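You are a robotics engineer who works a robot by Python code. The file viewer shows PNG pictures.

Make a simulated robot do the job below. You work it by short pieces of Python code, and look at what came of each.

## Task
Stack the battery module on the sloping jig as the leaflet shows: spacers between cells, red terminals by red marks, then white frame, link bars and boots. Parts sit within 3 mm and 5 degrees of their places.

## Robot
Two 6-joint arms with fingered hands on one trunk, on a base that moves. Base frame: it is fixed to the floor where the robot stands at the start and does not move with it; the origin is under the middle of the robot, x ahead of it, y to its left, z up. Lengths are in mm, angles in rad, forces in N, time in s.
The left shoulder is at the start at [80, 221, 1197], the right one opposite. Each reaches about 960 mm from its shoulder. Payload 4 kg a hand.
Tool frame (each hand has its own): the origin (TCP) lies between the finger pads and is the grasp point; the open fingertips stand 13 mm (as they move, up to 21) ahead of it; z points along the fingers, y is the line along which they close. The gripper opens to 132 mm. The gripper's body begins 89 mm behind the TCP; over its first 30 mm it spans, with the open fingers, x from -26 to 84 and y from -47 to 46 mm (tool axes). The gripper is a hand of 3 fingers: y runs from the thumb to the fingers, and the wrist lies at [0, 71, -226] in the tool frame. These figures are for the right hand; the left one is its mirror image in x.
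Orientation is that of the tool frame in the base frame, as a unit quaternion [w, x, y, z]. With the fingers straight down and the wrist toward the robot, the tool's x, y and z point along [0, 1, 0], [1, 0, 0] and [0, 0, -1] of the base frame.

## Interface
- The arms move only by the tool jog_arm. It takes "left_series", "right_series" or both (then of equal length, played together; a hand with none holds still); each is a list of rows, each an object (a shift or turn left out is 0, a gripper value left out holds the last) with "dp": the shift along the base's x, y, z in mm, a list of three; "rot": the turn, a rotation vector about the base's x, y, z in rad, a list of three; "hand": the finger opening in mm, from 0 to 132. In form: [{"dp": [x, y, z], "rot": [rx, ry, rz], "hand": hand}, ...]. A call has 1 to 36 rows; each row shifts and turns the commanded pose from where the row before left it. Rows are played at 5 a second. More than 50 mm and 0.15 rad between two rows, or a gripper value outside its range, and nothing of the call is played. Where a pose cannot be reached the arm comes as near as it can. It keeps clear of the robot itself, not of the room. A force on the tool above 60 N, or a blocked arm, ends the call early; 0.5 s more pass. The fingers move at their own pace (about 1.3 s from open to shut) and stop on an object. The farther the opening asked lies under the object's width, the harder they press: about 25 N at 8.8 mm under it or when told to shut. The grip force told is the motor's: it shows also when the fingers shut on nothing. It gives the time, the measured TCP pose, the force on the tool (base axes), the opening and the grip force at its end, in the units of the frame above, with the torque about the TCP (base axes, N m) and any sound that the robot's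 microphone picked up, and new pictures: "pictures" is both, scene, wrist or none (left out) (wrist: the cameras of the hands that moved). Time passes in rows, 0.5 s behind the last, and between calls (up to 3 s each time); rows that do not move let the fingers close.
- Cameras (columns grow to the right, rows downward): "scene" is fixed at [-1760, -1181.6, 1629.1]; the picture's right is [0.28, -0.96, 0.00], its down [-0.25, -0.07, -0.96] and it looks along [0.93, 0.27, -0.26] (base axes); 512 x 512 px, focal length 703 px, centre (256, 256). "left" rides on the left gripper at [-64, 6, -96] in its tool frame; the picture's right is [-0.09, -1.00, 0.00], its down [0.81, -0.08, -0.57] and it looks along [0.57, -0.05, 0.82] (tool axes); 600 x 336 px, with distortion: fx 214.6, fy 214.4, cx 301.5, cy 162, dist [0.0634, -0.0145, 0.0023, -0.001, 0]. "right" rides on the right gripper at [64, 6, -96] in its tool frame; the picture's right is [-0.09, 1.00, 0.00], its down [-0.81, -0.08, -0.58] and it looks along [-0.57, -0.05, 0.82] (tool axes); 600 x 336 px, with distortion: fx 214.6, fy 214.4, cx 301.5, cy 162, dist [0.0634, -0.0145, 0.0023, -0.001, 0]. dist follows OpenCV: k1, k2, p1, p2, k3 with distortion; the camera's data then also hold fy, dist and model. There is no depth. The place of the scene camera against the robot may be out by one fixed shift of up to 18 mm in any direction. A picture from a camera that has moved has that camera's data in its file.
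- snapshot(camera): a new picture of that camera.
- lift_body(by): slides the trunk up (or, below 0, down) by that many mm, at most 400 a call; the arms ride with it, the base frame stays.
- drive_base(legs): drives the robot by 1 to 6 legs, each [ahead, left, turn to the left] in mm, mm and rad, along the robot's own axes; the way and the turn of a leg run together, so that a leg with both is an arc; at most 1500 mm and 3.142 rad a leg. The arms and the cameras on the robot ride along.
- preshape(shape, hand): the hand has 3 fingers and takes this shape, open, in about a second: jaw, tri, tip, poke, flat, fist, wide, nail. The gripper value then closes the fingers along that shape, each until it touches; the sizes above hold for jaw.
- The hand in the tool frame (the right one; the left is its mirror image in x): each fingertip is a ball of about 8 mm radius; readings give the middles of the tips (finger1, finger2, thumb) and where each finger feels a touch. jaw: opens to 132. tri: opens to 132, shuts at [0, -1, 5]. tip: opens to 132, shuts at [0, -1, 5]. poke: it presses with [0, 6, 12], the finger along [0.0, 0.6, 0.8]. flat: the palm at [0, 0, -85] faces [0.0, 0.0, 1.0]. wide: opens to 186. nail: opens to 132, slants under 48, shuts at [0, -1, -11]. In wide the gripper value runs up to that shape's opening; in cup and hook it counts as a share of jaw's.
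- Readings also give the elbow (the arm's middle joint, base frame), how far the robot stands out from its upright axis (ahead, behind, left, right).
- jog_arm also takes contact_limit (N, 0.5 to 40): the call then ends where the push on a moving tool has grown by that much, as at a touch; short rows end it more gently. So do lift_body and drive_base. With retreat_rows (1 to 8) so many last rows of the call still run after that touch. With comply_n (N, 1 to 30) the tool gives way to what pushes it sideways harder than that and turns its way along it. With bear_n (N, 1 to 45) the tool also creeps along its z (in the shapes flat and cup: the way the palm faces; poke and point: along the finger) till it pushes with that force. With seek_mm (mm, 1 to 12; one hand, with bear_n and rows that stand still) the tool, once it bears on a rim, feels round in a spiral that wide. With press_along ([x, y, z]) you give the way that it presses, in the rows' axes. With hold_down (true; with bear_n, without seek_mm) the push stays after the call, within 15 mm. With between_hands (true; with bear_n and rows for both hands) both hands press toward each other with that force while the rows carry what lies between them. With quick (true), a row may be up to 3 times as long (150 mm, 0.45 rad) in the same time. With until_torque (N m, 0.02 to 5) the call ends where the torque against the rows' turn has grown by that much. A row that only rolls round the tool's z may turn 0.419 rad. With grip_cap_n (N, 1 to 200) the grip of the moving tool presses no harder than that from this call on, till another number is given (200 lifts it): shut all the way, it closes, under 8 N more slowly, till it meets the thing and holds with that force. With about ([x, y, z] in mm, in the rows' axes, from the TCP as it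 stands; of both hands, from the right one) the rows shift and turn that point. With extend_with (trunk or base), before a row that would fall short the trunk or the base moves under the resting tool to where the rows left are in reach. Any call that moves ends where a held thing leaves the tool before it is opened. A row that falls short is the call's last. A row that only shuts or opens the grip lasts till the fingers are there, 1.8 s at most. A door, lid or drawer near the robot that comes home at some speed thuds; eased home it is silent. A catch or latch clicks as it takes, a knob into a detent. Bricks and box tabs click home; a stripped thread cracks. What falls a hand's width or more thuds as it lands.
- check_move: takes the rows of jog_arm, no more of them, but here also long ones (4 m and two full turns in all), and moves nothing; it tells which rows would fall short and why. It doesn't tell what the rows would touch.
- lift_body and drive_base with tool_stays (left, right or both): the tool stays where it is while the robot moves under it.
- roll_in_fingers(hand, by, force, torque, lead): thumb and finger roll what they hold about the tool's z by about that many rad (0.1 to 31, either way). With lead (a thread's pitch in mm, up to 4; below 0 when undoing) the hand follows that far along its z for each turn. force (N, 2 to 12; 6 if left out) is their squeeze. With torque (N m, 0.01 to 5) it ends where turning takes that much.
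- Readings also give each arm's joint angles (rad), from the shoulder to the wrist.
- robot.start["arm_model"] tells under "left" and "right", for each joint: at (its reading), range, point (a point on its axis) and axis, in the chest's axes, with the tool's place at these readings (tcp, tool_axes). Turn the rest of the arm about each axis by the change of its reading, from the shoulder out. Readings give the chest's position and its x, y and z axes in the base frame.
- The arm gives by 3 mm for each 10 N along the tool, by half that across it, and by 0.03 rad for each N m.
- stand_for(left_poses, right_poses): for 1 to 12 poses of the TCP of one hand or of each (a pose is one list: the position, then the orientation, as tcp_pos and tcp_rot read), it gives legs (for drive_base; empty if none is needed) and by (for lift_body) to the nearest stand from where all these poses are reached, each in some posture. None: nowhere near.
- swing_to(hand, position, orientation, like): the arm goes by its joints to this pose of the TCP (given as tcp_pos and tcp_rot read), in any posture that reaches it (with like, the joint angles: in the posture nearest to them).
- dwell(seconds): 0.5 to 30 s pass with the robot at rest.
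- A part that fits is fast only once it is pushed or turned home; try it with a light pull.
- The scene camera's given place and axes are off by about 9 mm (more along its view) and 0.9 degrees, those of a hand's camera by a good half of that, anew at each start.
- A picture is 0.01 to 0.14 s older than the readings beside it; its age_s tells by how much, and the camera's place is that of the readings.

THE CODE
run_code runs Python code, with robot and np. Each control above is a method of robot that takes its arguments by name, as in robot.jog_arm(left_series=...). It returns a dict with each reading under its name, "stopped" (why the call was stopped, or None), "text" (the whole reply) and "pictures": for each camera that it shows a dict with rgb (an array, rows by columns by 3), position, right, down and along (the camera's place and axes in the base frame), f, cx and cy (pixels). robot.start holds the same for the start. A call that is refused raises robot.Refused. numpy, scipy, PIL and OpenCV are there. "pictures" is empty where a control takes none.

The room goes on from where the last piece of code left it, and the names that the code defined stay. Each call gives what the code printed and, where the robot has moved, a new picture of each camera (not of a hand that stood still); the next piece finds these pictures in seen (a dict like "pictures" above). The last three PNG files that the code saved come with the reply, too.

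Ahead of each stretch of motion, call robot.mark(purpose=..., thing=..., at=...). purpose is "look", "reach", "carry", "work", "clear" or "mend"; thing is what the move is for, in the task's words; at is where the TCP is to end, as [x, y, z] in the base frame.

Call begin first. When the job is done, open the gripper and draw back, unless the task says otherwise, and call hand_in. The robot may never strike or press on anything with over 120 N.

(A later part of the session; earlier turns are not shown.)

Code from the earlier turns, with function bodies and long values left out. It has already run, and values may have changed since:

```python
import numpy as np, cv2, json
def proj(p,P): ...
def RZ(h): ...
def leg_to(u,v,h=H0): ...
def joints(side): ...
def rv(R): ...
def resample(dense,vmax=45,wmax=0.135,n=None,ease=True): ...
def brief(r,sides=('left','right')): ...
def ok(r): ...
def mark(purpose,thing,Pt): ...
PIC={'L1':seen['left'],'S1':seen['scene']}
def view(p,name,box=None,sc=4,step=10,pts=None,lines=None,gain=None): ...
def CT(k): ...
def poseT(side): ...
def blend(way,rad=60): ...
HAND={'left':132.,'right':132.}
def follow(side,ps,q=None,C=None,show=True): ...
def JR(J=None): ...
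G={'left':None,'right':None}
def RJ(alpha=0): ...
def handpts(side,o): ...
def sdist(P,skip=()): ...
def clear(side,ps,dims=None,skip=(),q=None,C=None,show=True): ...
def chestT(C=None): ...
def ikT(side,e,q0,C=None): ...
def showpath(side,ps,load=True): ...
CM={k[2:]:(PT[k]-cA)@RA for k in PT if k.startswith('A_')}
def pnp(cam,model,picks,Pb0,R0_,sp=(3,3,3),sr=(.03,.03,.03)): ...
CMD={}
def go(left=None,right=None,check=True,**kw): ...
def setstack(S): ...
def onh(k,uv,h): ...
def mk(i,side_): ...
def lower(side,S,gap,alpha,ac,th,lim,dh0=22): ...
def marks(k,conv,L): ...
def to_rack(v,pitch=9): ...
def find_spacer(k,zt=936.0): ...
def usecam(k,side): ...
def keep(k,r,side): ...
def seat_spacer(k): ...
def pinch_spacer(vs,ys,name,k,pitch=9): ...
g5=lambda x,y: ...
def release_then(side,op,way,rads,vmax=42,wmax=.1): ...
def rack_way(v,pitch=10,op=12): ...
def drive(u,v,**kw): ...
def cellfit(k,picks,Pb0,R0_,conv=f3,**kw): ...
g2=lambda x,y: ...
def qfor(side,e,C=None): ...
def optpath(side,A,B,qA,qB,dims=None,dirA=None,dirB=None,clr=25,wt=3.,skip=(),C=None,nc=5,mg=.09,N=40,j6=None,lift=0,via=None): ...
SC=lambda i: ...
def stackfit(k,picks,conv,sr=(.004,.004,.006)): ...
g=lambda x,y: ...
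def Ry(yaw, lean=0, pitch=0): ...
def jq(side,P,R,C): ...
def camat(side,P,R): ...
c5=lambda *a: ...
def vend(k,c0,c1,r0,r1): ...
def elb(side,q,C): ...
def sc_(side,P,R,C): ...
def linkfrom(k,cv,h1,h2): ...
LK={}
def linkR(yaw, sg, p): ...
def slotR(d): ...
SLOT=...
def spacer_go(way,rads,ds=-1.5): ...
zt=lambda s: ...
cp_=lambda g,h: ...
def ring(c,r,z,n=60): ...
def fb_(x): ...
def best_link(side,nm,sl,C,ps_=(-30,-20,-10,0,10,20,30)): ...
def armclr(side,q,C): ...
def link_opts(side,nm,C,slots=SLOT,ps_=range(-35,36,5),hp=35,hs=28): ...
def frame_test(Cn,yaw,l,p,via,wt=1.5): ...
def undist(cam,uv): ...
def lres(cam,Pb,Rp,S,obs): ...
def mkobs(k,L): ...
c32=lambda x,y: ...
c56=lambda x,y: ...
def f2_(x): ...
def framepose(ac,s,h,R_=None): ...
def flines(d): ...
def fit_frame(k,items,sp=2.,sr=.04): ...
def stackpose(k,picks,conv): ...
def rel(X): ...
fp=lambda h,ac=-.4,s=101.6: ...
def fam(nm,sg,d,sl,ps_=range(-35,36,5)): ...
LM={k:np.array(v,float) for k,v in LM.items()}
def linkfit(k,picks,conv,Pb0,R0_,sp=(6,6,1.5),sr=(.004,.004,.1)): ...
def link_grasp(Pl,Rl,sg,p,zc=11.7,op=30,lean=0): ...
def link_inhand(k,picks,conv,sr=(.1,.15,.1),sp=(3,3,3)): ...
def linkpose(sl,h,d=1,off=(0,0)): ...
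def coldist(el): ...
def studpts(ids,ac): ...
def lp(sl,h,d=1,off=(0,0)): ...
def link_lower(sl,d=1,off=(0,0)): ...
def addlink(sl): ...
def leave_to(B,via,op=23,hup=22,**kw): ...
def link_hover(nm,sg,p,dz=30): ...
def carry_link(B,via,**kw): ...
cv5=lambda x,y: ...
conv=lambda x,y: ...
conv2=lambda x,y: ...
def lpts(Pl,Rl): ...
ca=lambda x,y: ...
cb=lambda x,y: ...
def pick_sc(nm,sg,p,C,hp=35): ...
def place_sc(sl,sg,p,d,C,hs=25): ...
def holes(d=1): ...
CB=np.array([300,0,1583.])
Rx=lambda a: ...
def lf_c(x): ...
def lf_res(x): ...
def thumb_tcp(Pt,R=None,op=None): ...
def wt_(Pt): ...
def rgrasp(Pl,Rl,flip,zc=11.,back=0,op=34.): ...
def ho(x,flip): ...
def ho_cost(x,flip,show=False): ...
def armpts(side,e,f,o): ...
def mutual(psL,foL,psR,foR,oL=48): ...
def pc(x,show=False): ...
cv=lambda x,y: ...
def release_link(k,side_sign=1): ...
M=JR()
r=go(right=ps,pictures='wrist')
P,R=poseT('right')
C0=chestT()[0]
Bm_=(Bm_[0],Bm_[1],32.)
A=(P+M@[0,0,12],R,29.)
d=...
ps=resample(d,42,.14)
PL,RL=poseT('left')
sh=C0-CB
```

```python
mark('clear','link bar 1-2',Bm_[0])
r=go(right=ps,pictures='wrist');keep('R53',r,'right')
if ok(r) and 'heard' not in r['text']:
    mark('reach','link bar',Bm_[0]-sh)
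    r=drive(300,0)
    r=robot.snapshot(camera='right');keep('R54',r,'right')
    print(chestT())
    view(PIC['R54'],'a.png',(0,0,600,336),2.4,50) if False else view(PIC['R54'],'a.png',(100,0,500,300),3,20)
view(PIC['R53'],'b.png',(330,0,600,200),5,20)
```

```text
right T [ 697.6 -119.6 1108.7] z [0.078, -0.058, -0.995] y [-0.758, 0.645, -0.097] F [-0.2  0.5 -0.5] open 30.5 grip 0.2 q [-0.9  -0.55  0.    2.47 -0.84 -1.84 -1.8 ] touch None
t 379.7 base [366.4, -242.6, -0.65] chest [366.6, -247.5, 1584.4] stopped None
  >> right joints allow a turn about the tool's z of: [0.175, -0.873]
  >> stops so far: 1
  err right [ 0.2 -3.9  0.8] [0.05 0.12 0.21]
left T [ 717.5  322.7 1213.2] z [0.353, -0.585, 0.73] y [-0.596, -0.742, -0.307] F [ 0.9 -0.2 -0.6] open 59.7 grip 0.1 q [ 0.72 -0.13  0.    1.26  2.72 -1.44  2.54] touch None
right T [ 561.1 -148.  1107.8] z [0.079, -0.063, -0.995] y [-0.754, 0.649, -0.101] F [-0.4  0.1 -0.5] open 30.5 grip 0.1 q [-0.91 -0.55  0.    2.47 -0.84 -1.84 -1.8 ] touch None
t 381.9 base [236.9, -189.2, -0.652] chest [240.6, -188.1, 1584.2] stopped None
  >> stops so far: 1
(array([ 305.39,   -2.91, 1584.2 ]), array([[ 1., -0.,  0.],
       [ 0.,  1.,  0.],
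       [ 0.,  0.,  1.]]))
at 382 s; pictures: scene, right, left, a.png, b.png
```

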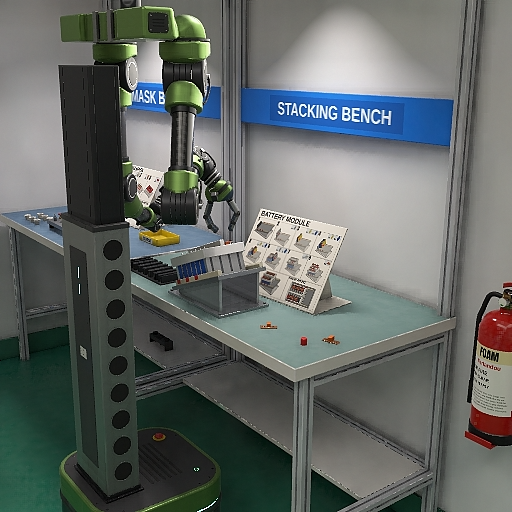

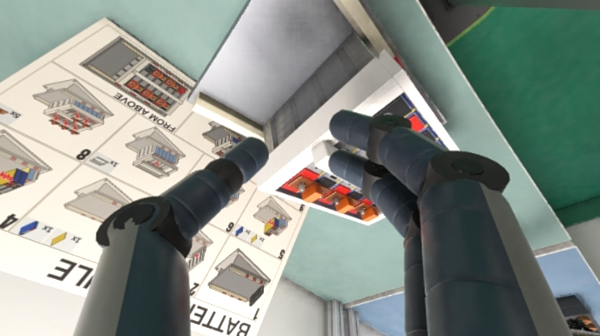

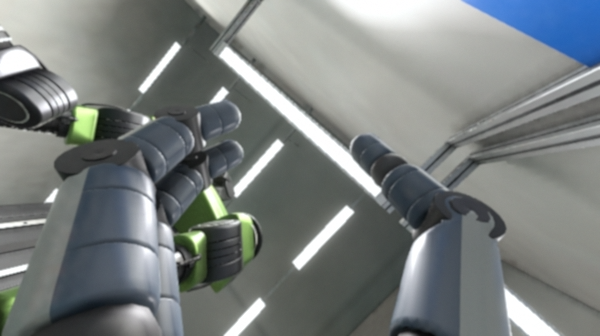

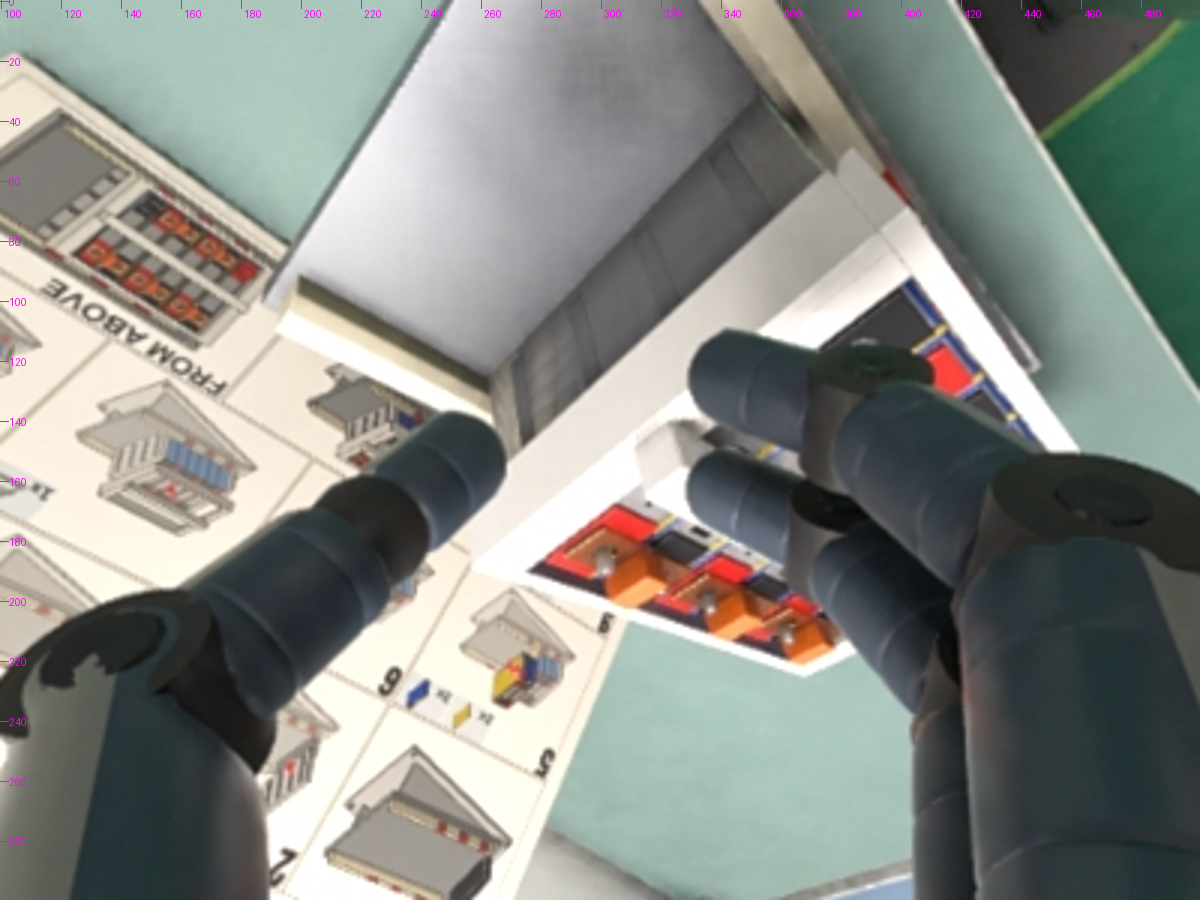

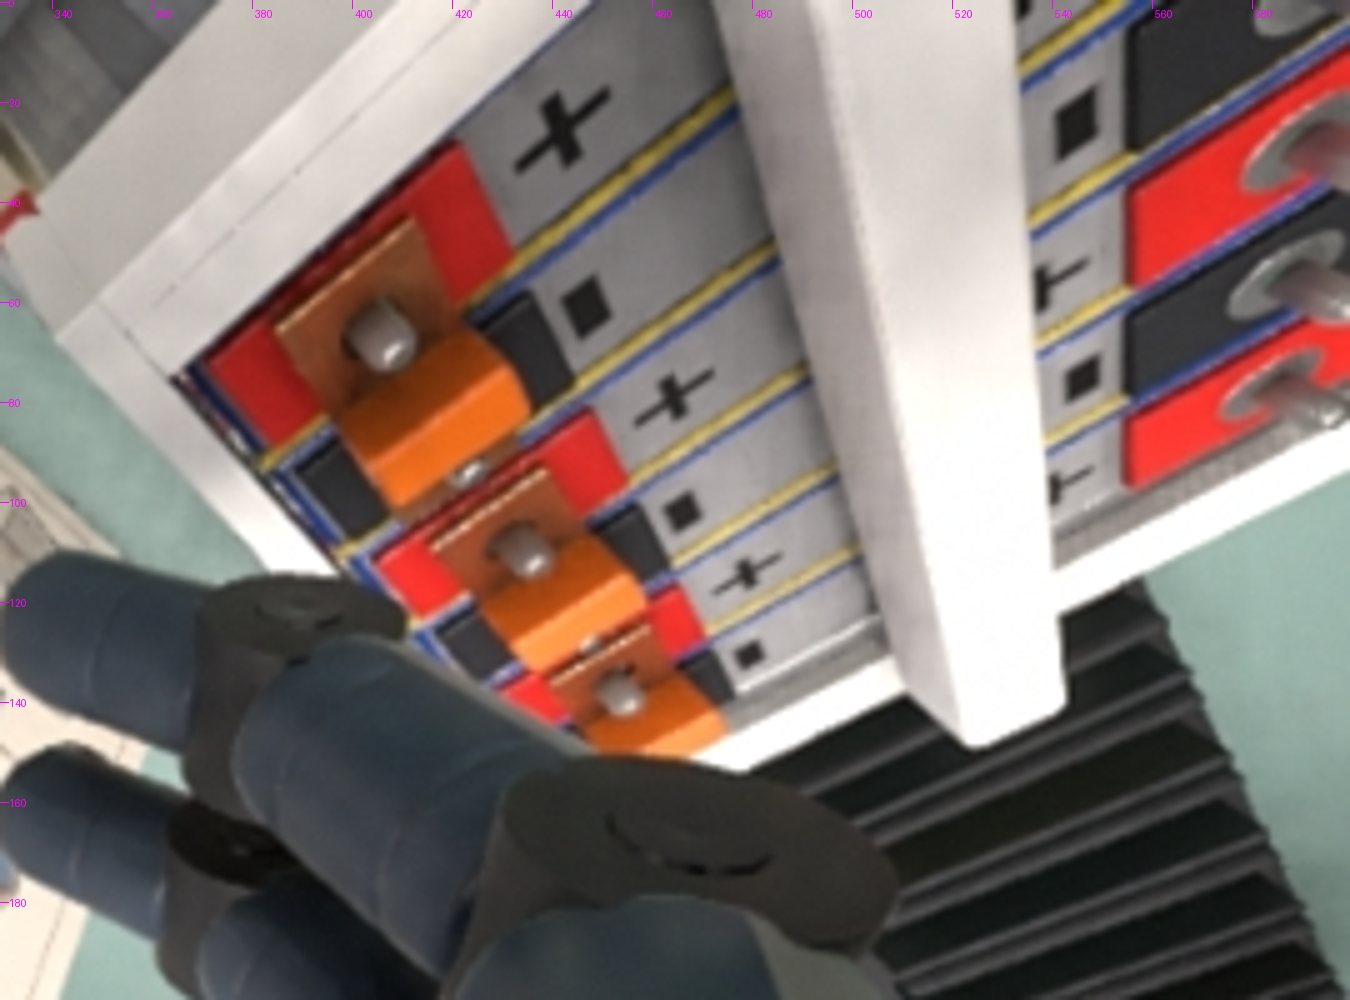

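```python
C0=chestT()[0];HAND['right']=32.
for nm in('l1','l3'): print(nm,[(p,round(float(pick_sc(nm,-1,p,C0)[0]),2)) for p in(-8,-4,0,4)])
for sl in('23','45'): print(sl,[(p,round(float(place_sc(sl,-1,p,1,C0)[0]),2)) for p in(-8,-4,0,4)])
B=link_hover('l1',-1,-4,dz=30);B=(B[0],B[1],32.)
P,R=poseT('right');CMD.pop('right',None)
d=optpath('right',(P,R,32.),B,joints('right'),qfor('right',B),dirB=[0,-.15,-1],clr=35,wt=.15,nc=4)
ps=resample(d,46,.145);showpath('right',ps,False);fo=clear('right',ps)
```

```text
l1 [(-8, 0.09), (-4, 0.21), (0, 0.34), (4, 0.41)]
l3 [(-8, 0.4), (-4, 0.38), (0, 0.36), (4, 0.34)]
23 [(-8, 0.28), (-4, 0.23), (0, 0.18), (4, 0.14)]
45 [(-8, 0.29), (-4, 0.23), (0, 0.18), (4, 0.14)]
560,-159,1102 t6; 557,-179,1087 t7; 554,-198,1074 t9; 553,-217,1061 t10; 555,-241,1045 t11; 557,-268,1027 t10; 558,-296,1005 t9; 560,-325,980 t8; 562,-354,953 t7; 562,-378,924 t5; 562,-389,902 t4; 562,-391,892 t4
right rows 12 worst margin (np.float64(0.1), 3) maxerr 0.0 q end [ 0.46 -0.36  0.    1.73 -0.7  -1.49 -1.26] elbow [ 297. -182. 1220.] min elbow z 1220
h41:barS m0.11 | h43:barS m0.15 | h47:frameS m0.11 | h52:frameS m0.10 | h46:rail-1 m0.12 | h37:slope m0.19 | h37:slope m0.27 | h47:slope m0.34 | h64:slope m0.40 | h67:table m0.45 | h46:table m0.50 | h36:table m0.52
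at 382 s; pictures: none, as the robot has not moved
```

```python
mark('reach','link bar',B[0])
r=go(right=ps,pictures='wrist');keep('R55',r,'right')
Pl,yaw=LK['l1'];Rl=RZ(np.radians(yaw))
print({k:((np.ravel(proj(CT('R55'),Pl+Rl@LM[k]))-[254.5,69.5])*10).round().tolist() for k in ('c+l','c+r','c-l','c-r')})
view(PIC['R55'],'a.png',(255,70,355,170),10,10)
```

```text
right T [ 561.3 -393.   890.5] z [0.056, -0.05, -0.997] y [0.598, 0.801, -0.006] F [-0.9 -0.7 -0.4] open 30.5 grip 0.1 q [ 0.45 -0.36  0.    1.74 -0.7  -1.49 -1.25] touch None
t 384.9 base [236.9, -189.2, -0.652] chest [238.2, -186.9, 1582.4] stopped None
  >> right joints allow a turn about the tool's z of: [1.222, -0.349]
  >> stops so far: 1
  err right [-1.2 -1.1 -1.6] [-0.45 -0.02  0.  ]
{'c+l': [239.0, 48.0], 'c+r': [573.0, 18.0], 'c-l': [344.0, 750.0], 'c-r': [608.0, 730.0]}
at 385 s; pictures: scene, right, a.png
```

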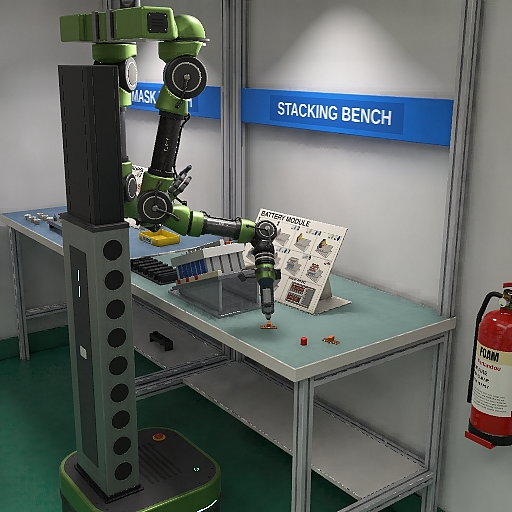

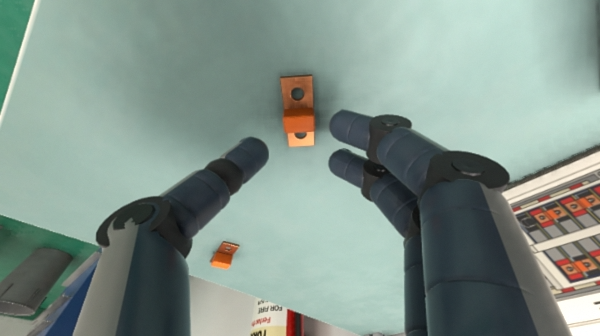

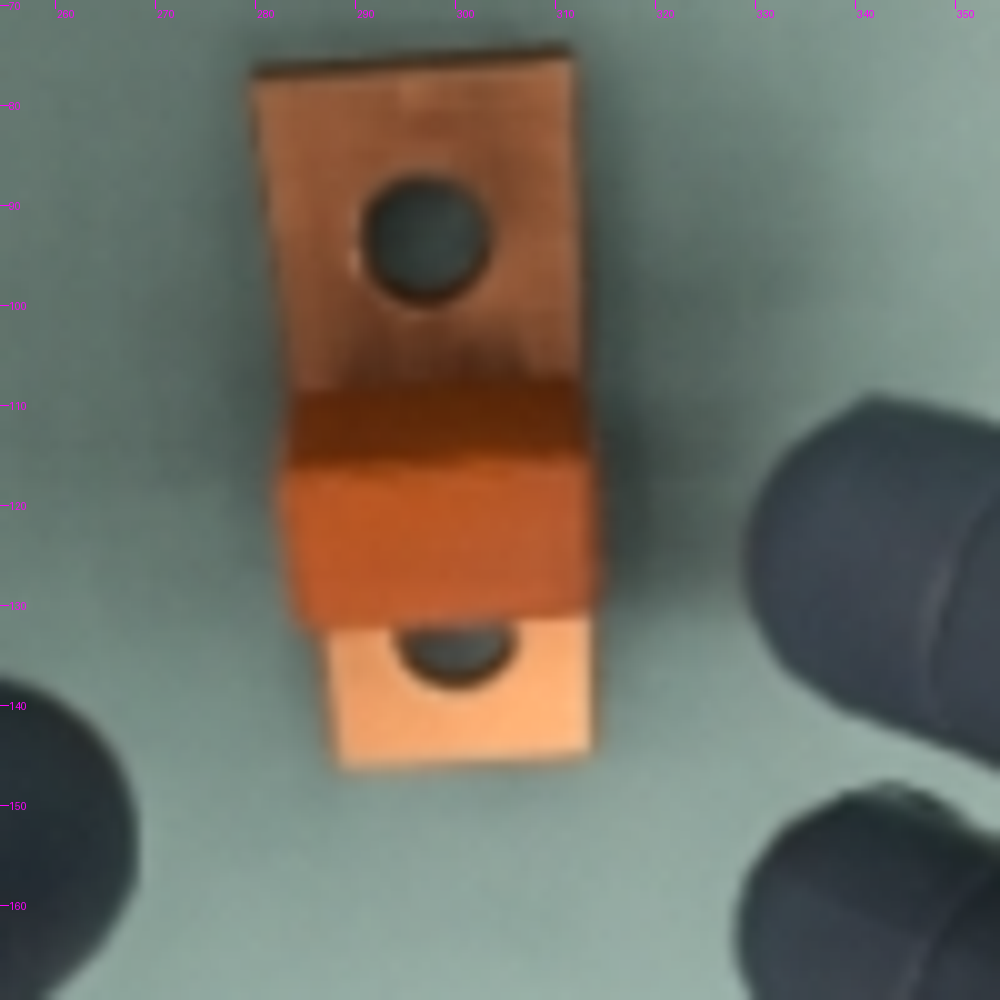

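```python
cv10=lambda x,y:(x/10+254.5,y/10+69.5)
Pl,Rl=linkfit('R55',{'c+l':(254,82),'c+r':(574,60),'h+':(427,240),'b+l':(295,397),'b+r':(582,378),'t+l':(278,475),'t+r':(595,452),'t-l':(302,632),'t-r':(598,610),'c-l':(338,770),'c-r':(593,753)},cv10,Pl,Rl)
ps=link_grasp(Pl,Rl,-1,-4,zc=11.3,op=32)
showpath('right',ps,False);follow('right',ps)
mark('reach','link bar',ps[-1][0])
r=go(right=ps,contact_limit=5,grip_cap_n=4.5,pictures='wrist');keep('R56',r,'right')
print([l for l in r['text'].split('\n') if 'right_fingertips' in l])
view(PIC['R56'],'a.png',(255,70,365,190),9,10)
```

```text
pnp shift [-2.68  0.38 -1.26] rot deg [ 0.02  0.09 -1.22] rms px 0.35
link [ 564.21 -394.29  840.94] yaw 142.01
562,-393,887 t4; 562,-394,880 t4; 562,-394,872 t4; 563,-395,865 t4; 563,-395,860 t4; 563,-395,857 t4; 563,-395,857 t4; 563,-395,857 t4
right rows 8 worst margin (np.float64(0.52), 0) maxerr 0.0 q end [ 0.46 -0.31  0.    1.6  -0.7  -1.43 -1.19] elbow [ 309. -189. 1214.] min elbow z 1214
right T [ 561.9 -395.9  855.6] z [0.054, -0.04, -0.998] y [0.616, 0.787, 0.001] F [-0.6 -0.4  0.7] open 12.3 grip 4.6 q [ 0.47 -0.32  0.    1.6  -0.7  -1.42 -1.19] touch [[6.6, 11.0, 6.2], [-5.7, 11.8, 6.8], [-0.1, -9.0, 4.4]]
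t 388.1 base [236.9, -189.2, -0.652] chest [238.2, -187.2, 1582.4] stopped None
  >> right joints allow a turn about the tool's z of: [4.189, -0.698]
  >> stops so far: 1
  err right [-1.1 -0.8 -1.9] [ 0.16  0.07 -0.07]
['right_fingertips: [[12.5, 15.0, 5.8], [-11.2, 13.2, 5.5], [-0.4, -15.9, 4.4]]']
at 388 s; pictures: scene, right, a.png
```

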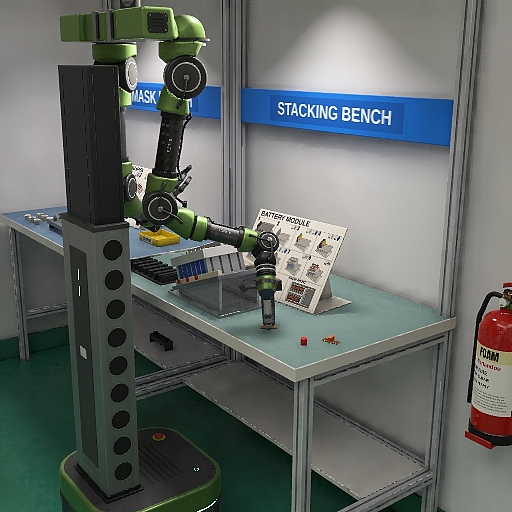

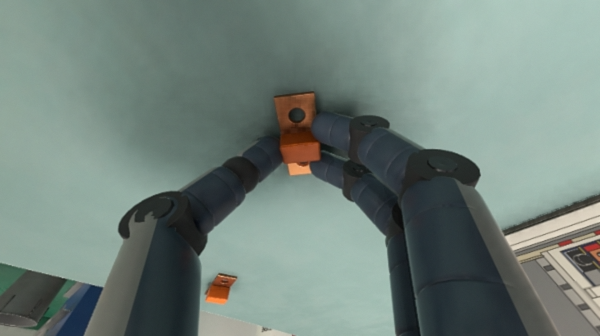

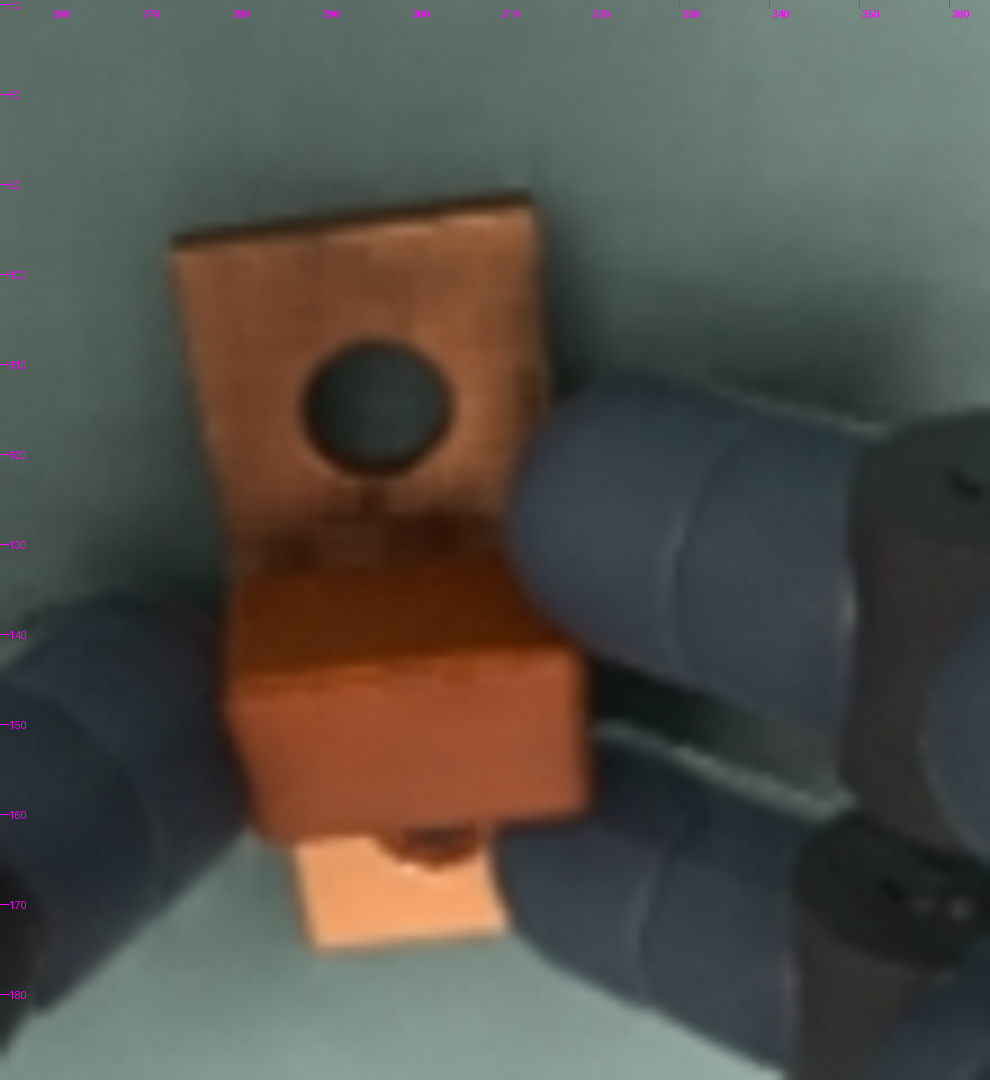

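```python
P,R=poseT('right');G['right']=(R.T@(Pl-P),R.T@Rl);print(G['right'][0])
cv9=lambda x,y:(x/9+254.5,y/9+69.5)
link_inhand('R56',{'c+l':(170,253),'c+r':(537,206),'h+':(378,408),'b+l':(235,585),'t+l':(224,688),'t+r':(585,648),'t-l':(263,843),'t-r':(590,812),'c-l':(312,950)},cv9,sr=(.02,.02,.06),sp=(3,3,1.5))
B=linkpose('23',113,1);C0=chestT()[0];print(B[0],jq('right',B[0],B[1],C0))
ps=carry_link(B,[(545,-370,960),(515,-200,1090),(520,-40,1075)],wt=.3)
fo=follow('right',ps,show=False);PL,RL=poseT('left');eLp=[(PL,RL,60.)];print(mutual(eLp,follow('left',eLp,show=False),ps,fo,60))
```

```text
[ 0.57  2.25 15.83]
pnp shift [0.69 1.55 0.18] rot deg [0.5  0.33 1.85] rms px 0.41
in tool [ 1.25  0.71 15.6 ] long axis [ 1.   -0.03 -0.06] normal [-0.06  0.01 -1.  ]
[ 527.58   20.19 1019.92] m0.21 j4 1.92 j7 -2.07
562,-394,874 t1; 563,-381,905 t3; 563,-357,935 t4; 561,-329,963 t5; 556,-299,988 t5; 550,-271,1011 t4; 543,-246,1032 t4; 537,-222,1050 t3; 532,-198,1066 t2; 528,-172,1078 t2; 526,-145,1085 t2; 523,-115,1088 t3; 521,-82,1084 t5; 521,-48,1074 t8; 523,-17,1060 t11; 526,7,1043 t16; 527,18,1028 t19; 527,20,1019 t21
right rows 18 worst margin (np.float64(0.09), 12) maxerr 0.0 q end [-1.33 -0.15  0.    1.92 -0.76 -1.8  -2.06] elbow [ 376. -244. 1206.] min elbow z 1206
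h18:table p16:table m0.55 | h49:table p47:table m0.51 | h67:slope p76:table m0.46 | h50:slope p70:slope m0.40 | h34:slope p54:slope m0.35 | h30:slope p35:slope m0.31 | h32:rail-1 p31:rail-1 m0.26 | h47:rail-1 p41:rail-1 m0.19 | h48:frameS p53:frameS m0.14 | h36:frameS p34:frameS m0.11 | h35:frameS p31:frameS m0.11 | h37:frameS p32:studs m0.11 | h33:studs p31:studs m0.09 | h36:studs p30:studs m0.09 | h35:studs p30:studs m0.11 | h28:studs p24:studs m0.15 | h18:studs p15:studs m0.19 | h11:studs p9:studs m0.21
[303, 307, 319, 332, 335, 330, 314, 295, 279, 262, 243, 219, 189, 152, 114, 80, 59, 52]
at 388 s; pictures: none, as the robot has not moved
```

```python
mark('carry','link bar 2-3',B[0])
r=go(right=ps,pictures='wrist');keep('R57',r,'right')
print([l for l in r['text'].split('\n') if 'right_fingertips' in l or 'heard' in l])
view(PIC['R57'],'a.png',(255,70,365,190),9,10)
view(PIC['R57'],'b.png',(90,0,370,220),5,20)
print({k:v.tolist() for k,v in CM.items()})
```

```text
right T [ 527.9   21.2 1019.8] z [-0.011, -0.296, -0.955] y [-1.0, 0.024, 0.004] F [-0.  -0.3 -0.8] open 13.5 grip 4.5 q [-1.33 -0.15  0.    1.92 -0.77 -1.8  -2.06] touch [[6.6, 11.1, 6.5], [-7.4, 12.0, 7.9], [0.3, -9.1, 3.8]]
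t 392.2 base [236.9, -189.2, -0.652] chest [239.7, -188.3, 1583.5] stopped None
  >> right joints allow a turn about the tool's z of: [0.349, -0.873]
  >> stops so far: 1
  err right [ 0.3  1.1 -0.1] [-0.07  0.29  0.25]
['right_fingertips: [[11.9, 14.7, 5.7], [-11.2, 13.2, 5.5], [-0.4, -15.9, 4.4]]']
{'tfl': [71.26357977205835, 13.044792790661104, 90.17990763596845], 'tfr': [71.01877742420969, -13.384184404934619, 90.17043074606715], 'bil': [-33.371582011538415, 11.159032728148048, 91.52145754117828], 'bir': [-33.296107550009744, -11.082144071502256, 91.52661479248559], 'cfl': [71.74850665213465, 11.290417311513977, 91.52239865648642], 'cfr': [71.71758882041313, -11.901855195186545, 91.52157215585646], 'minus': [-28.201434735292313, -0.16711381258418917, 90.19758146947254], 'pb': [-52.48365446721347, 3.767175161714545e-16, 91.71603953633166], 'plus': [22.992432019932437, -0.004798447259464799, 90.17899776408012], 'pr': [52.48365446721341, 7.335055084537021e-16, 91.70607712442086], 'ril': [33.26865980628173, 10.887713809614375, 91.52960208477941], 'rir': [32.849572467637195, -11.194545678513718, 91.52395741660587], 'sb': [-52.404711648876386, -0.029129388505849372, 103.90013258136105], 'sr': [52.49778534249754, 0.029001794654691906, 103.91165255590624]}
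at 392 s; pictures: scene, right, a.png, b.png
```

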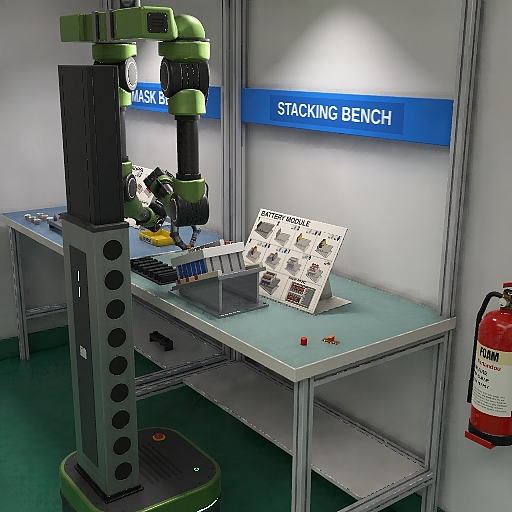

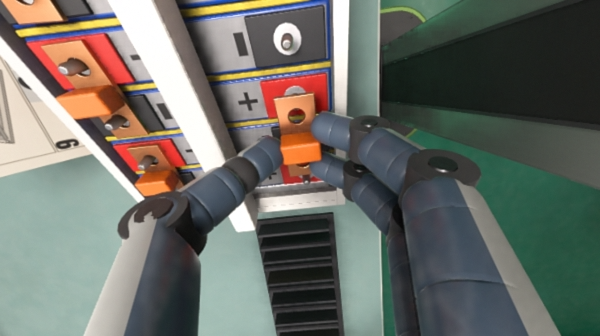

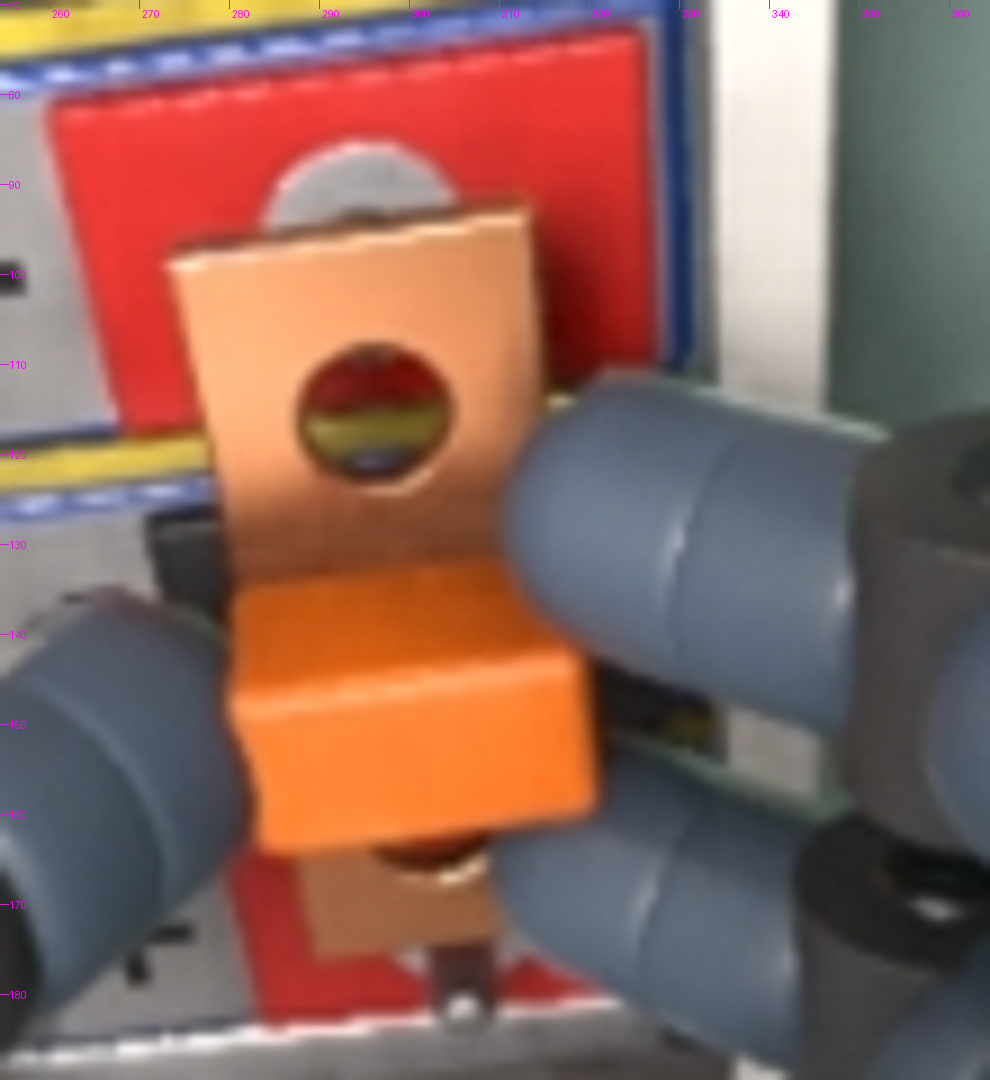

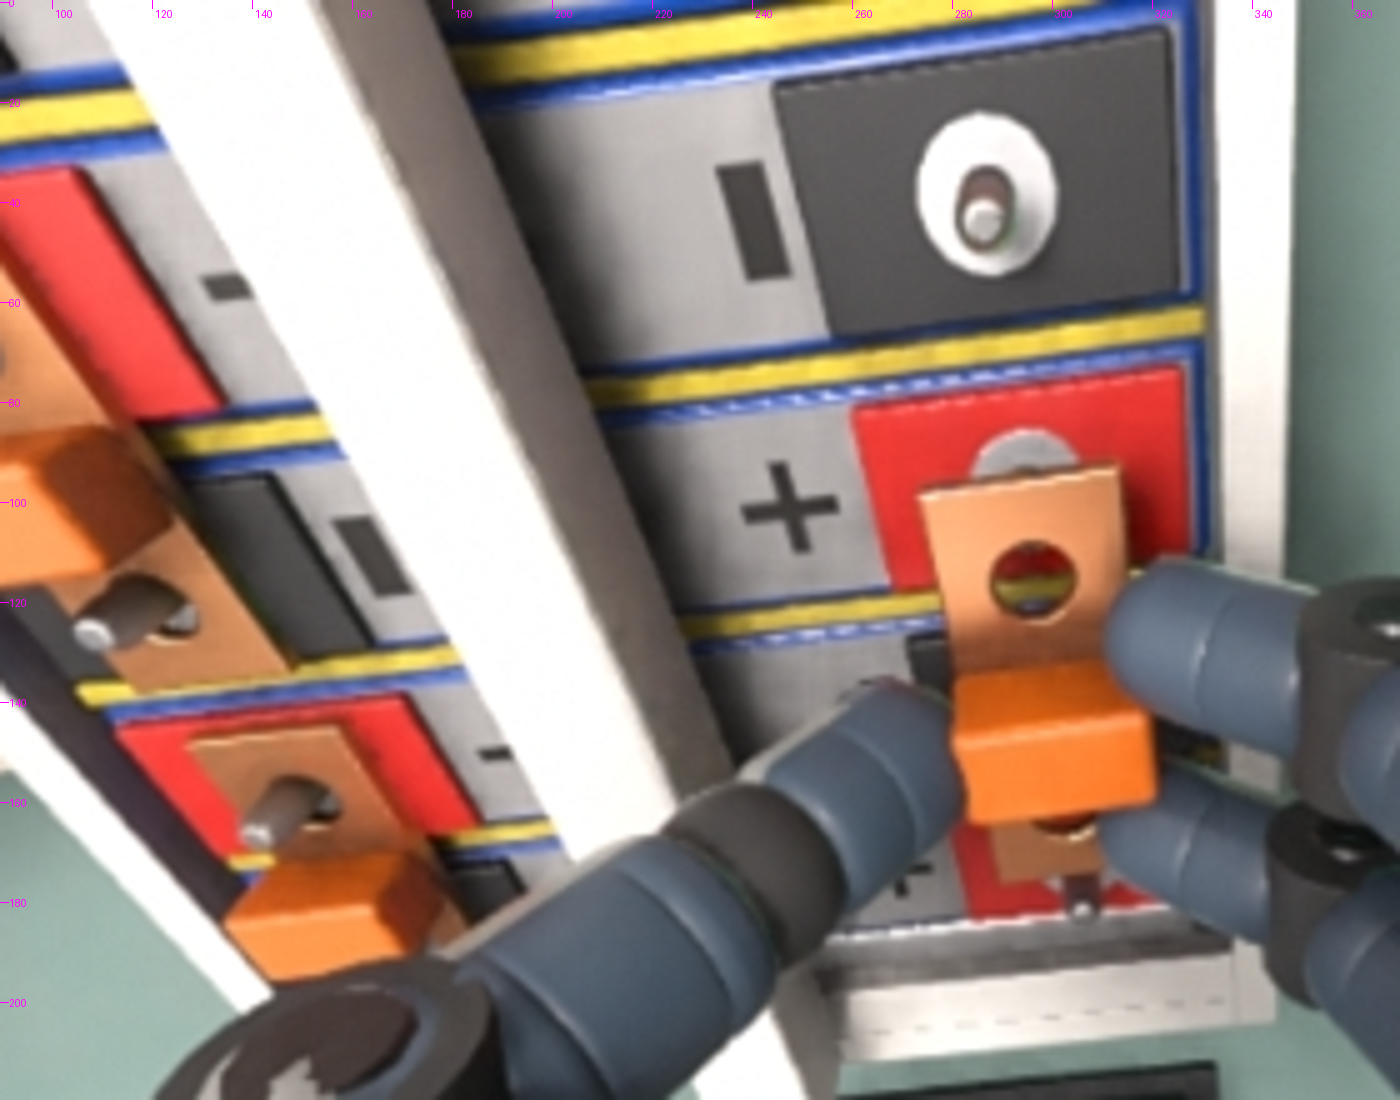

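```python
link_inhand('R57',{'c+l':(167,263),'c+r':(531,213),'h+':(375,412),'b+l':(235,590),'t+l':(230,705),'t+r':(585,650),'t-l':(262,855),'t-r':(597,808),'c-l':(315,960)},cv9,sr=(.05,.05,.08),sp=(2,2,1.5))
conv3=lambda x,y:(x/5+89.5,y/5-.5)
PS,RS=stackpose('R57',{'4minus':(753,221),'4pb':(987,193),'4sb':(983,218),'3plus':(790,507),'3sb':(93,634),'2sr':(257,832),'1sr':(1082,908),'4bir':(776,85),'3ril':(853,407)},conv3)
holes(1)
cam=CT('R57')
for i in (1,3,4):
    u=np.array(proj(cam,PS+RS@[-52.5,-SC(i),13.9])).ravel();print(i,(u-[89.5,-.5])*5)
print('washer3 top edge',(np.ravel(proj(cam,PS+RS@[-52.5,-SC(3)-6.7,1.7]))-[89.5,-.5])*5)
```

```text
pnp shift [-0.28  0.26  0.21] rot deg [ 1.67 -0.05  0.44] rms px 0.34
in tool [ 0.95  0.53 15.41] long axis [ 1.   -0.04 -0.06] normal [-0.06  0.04 -1.  ]
pnp shift [ 0.8  -0.16  1.21] rot deg [-0.19 -0.5   0.15] rms px 0.48
holes (bottom) [[-52.5, 85.9, 24.5], [-52.9, 55.9, 24.5]] link roll/pitch/yaw [ 0.9 -0.1  0.6]
1 [1082.96  908.91]
3 [1029.72  524.39]
4 [987.2  218.48]
washer3 top edge [1020.36  426.05]
at 392 s; pictures: none, as the robot has not moved
```

```python
ps=link_lower('23',1,off=(-.1,.3))
mark('carry','link bar 2-3',ps[-1][0])
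r=go(right=ps,contact_limit=4,comply_n=1.5,pictures='wrist')
keep('R58',r,'right')
holes(1)
print([l for l in r['text'].split('\n') if 'right_fingertips' in l])
view(PIC['R58'],'a.png',(235,70,385,200),7,10)
```

```text
right T [ 529.7   11.9 1003.1] z [-0.028, -0.291, -0.956] y [-0.999, 0.044, 0.016] F [-0.3  0.3 -0.2] open 13.9 grip 4.4 q [-1.31 -0.17  0.    1.89 -0.74 -1.76 -2.03] touch [[7.2, 10.6, 4.6], [-6.4, 10.5, 9.5], [0.0, -7.7, 4.0]]
t 394.5 base [236.9, -189.2, -0.652] chest [239.9, -188.1, 1583.3] stopped stopped in row 9 (right hand): the force on the tool changed by as much as was asked; the commanded pose now lies on the row's line, as far along as the tool got
  >> right joints allow a turn about the tool's z of: [0.349, -0.873]
  >> stops so far: 1
  >> stopped in row 9 (right hand): the force on the tool changed by as much as was asked; the commanded pose now lies on the row's line, as far along as the tool got
holes (bottom) [[-53.3, 86.5, 3.5], [-53.1, 56.5, 3.6]] link roll/pitch/yaw [-0.   0.3 -0.3]
['right_fingertips: [[11.9, 14.7, 5.7], [-11.2, 13.2, 5.5], [-0.4, -15.9, 4.4]]']
at 394 s; pictures: scene, right, a.png
```

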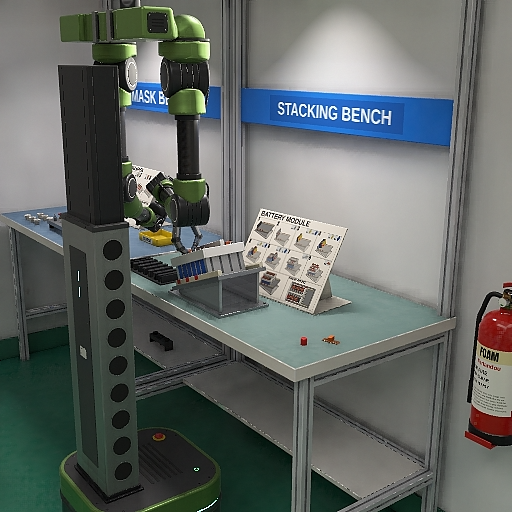

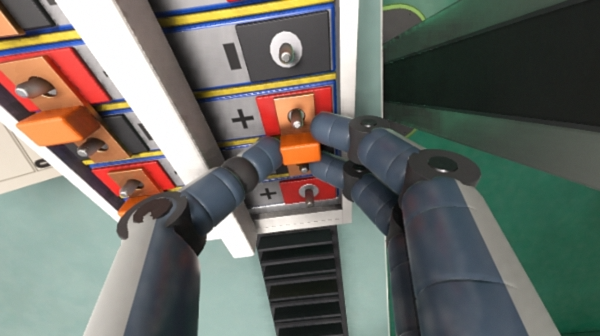

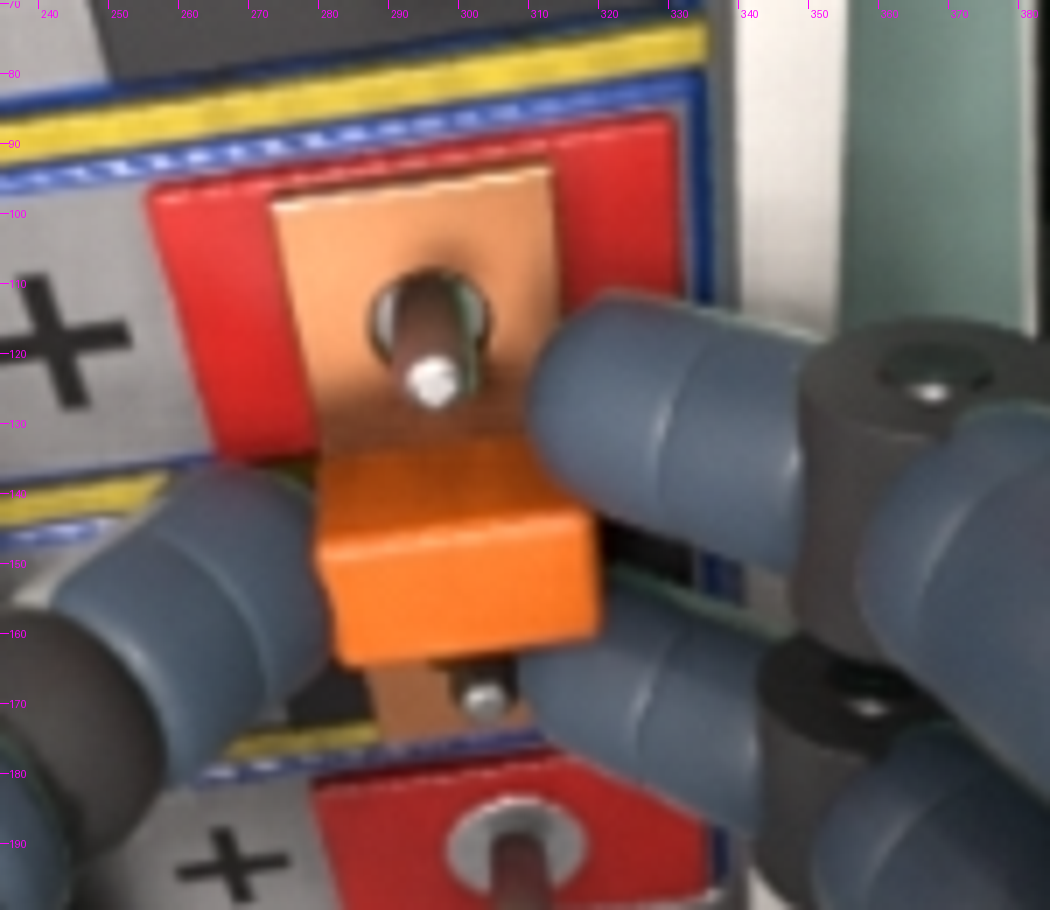

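```python
def release_link(k):
    CMD.pop('right',None);mark('clear','link bar',poseT('right')[0])
    r=robot.jog_arm(right_series=[{'hand':24}],grip_cap_n=15,pictures='wrist');brief(r,['right']);HAND['right']=24.;keep(k,r,'right')
    print([l for l in r['text'].split('\n') if 'right_fingertips' in l or 'right_touch' in l])
    view(PIC[k],'a.png',(235,70,385,200),7,10);return r
r=release_link('R59')
```

```text
right T [ 529.7   11.9 1003.3] z [-0.027, -0.291, -0.956] y [-0.999, 0.044, 0.014] F [0.  0.  0.1] open 21.7 grip 0.1 q [-1.31 -0.17  0.    1.89 -0.74 -1.76 -2.03] touch None
t 395.5 base [236.9, -189.2, -0.652] chest [239.7, -188.2, 1583.4] stopped None
  >> right joints allow a turn about the tool's z of: [0.349, -0.873]
  >> stops so far: 1
['right_fingertips: [[11.5, 18.1, 6.2], [-12.8, 19.2, 5.7], [-0.1, -19.7, 3.7]]']
at 396 s; pictures: scene, right, a.png
```

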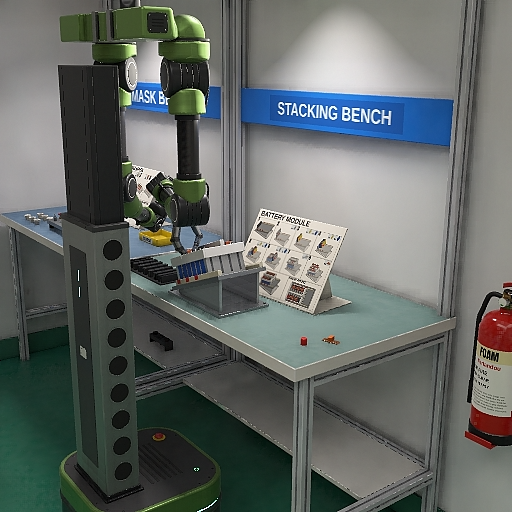

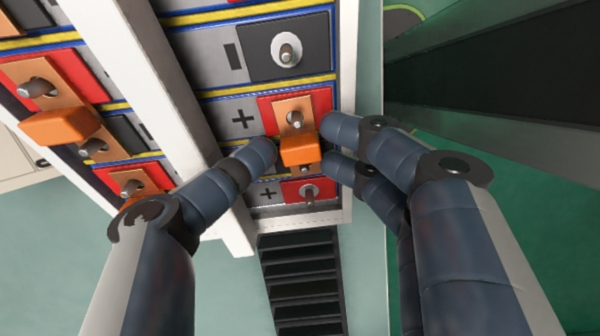

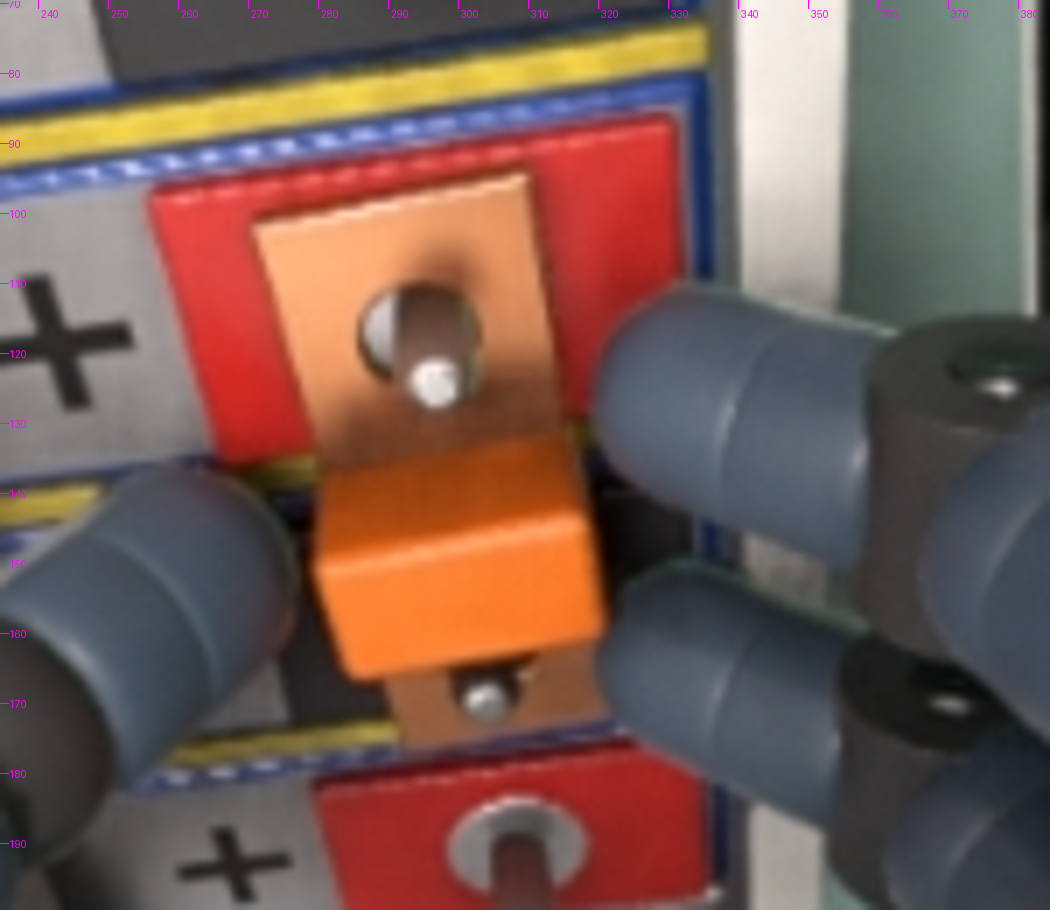

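```python
cv7=lambda x,y:(x/7+234.5,y/7+69.5)
view(PIC['R59'],'b.png',(90,0,370,220),5,20)
def seated(k,sl,picks,conv):
    P0=PS+RS@np.array([SLOT[sl][0],-SLOT[sl][1],1.9]);R0=RS@RJ().T@slotR(1)
    Pb,Rp=pnp(CT(k),LM,{a_:conv(*u) for a_,u in picks.items()},P0,R0,sp=(3,3,.8),sr=(.01,.01,.15))
    print(sl,'centre off',(rel(Pb)-[SLOT[sl][0],SLOT[sl][1],0]).round(1),'roll/pitch/yaw',np.degrees(rv(R0.T@Rp)).round(1))
PS,RS=stackpose('R59',{'4minus':(234.3,56),'4pb':(286.5,49),'4sb':(286.2,56.5),'3plus':cv7(56,341),'3sr':cv7(434,383),'2sb':cv7(484,703),'1pr':cv7(516,846),'1plus':cv7(233,865),'3ril':cv7(148,193)},lambda x,y:(x,y))
seated('R59','23',{'c+l':(251,226),'c+r':(528,175),'h+':(420,333),'b+l':(322,480),'t+l':(315,567),'t+r':(585,508),'t-l':(350,680),'t-r':(608,630),'c-l':(402,750)},cv7)
PS_,RS_=PS,RS
PS,RS=stackpose('R52',{'3minus':(585,207),'2plus':(630,505),'1pr':(1247,658),'2rir':(538,420),'2minus':(1104,438),'3sb':(330,272),'2sr':(376,592),'1sb':(407,807)},conv2)
seated('R52','12',{'c+l':(284,476),'c+r':(467,453),'h+':(387,560),'t+l':(310,722),'t+r':(496,700),'t-l':(326,785),'t-r':(497,765),'c-l':(353,845),'c-r':(493,830)},conv2)
seated('R52','34',{'c-l':(258,396),'c-r':(452,368),'h-':(336,265),'t-l':(188,192),'t-r':(443,152)},conv2)
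PS,RS=PS_,RS_
```

```text
pnp shift [ 0.03 -0.21  0.3 ] rot deg [ 0.2   0.59 -0.11] rms px 0.36
pnp shift [-0.88  0.37  1.45] rot deg [ 0.41 -0.15  3.62] rms px 0.57
23 centre off [ 0.4 -0.9  3.3] roll/pitch/yaw [ 0.4 -0.2  3.6]
pnp shift [-0.52  0.5   1.23] rot deg [0.02 0.35 0.34] rms px 0.42
pnp shift [-0.72 -1.35  1.96] rot deg [ 0.16 -1.45 -0.35] rms px 1.09
12 centre off [-1.4 -0.8  3.9] roll/pitch/yaw [ 0.2 -1.5 -0.3]
pnp shift [-1.41 -0.14  0.23] rot deg [ 0.19 -0.62  0.89] rms px 0.39
34 centre off [-0.1 -1.4  2.1] roll/pitch/yaw [ 0.2 -0.6  0.9]
at 396 s; pictures: b.png
```

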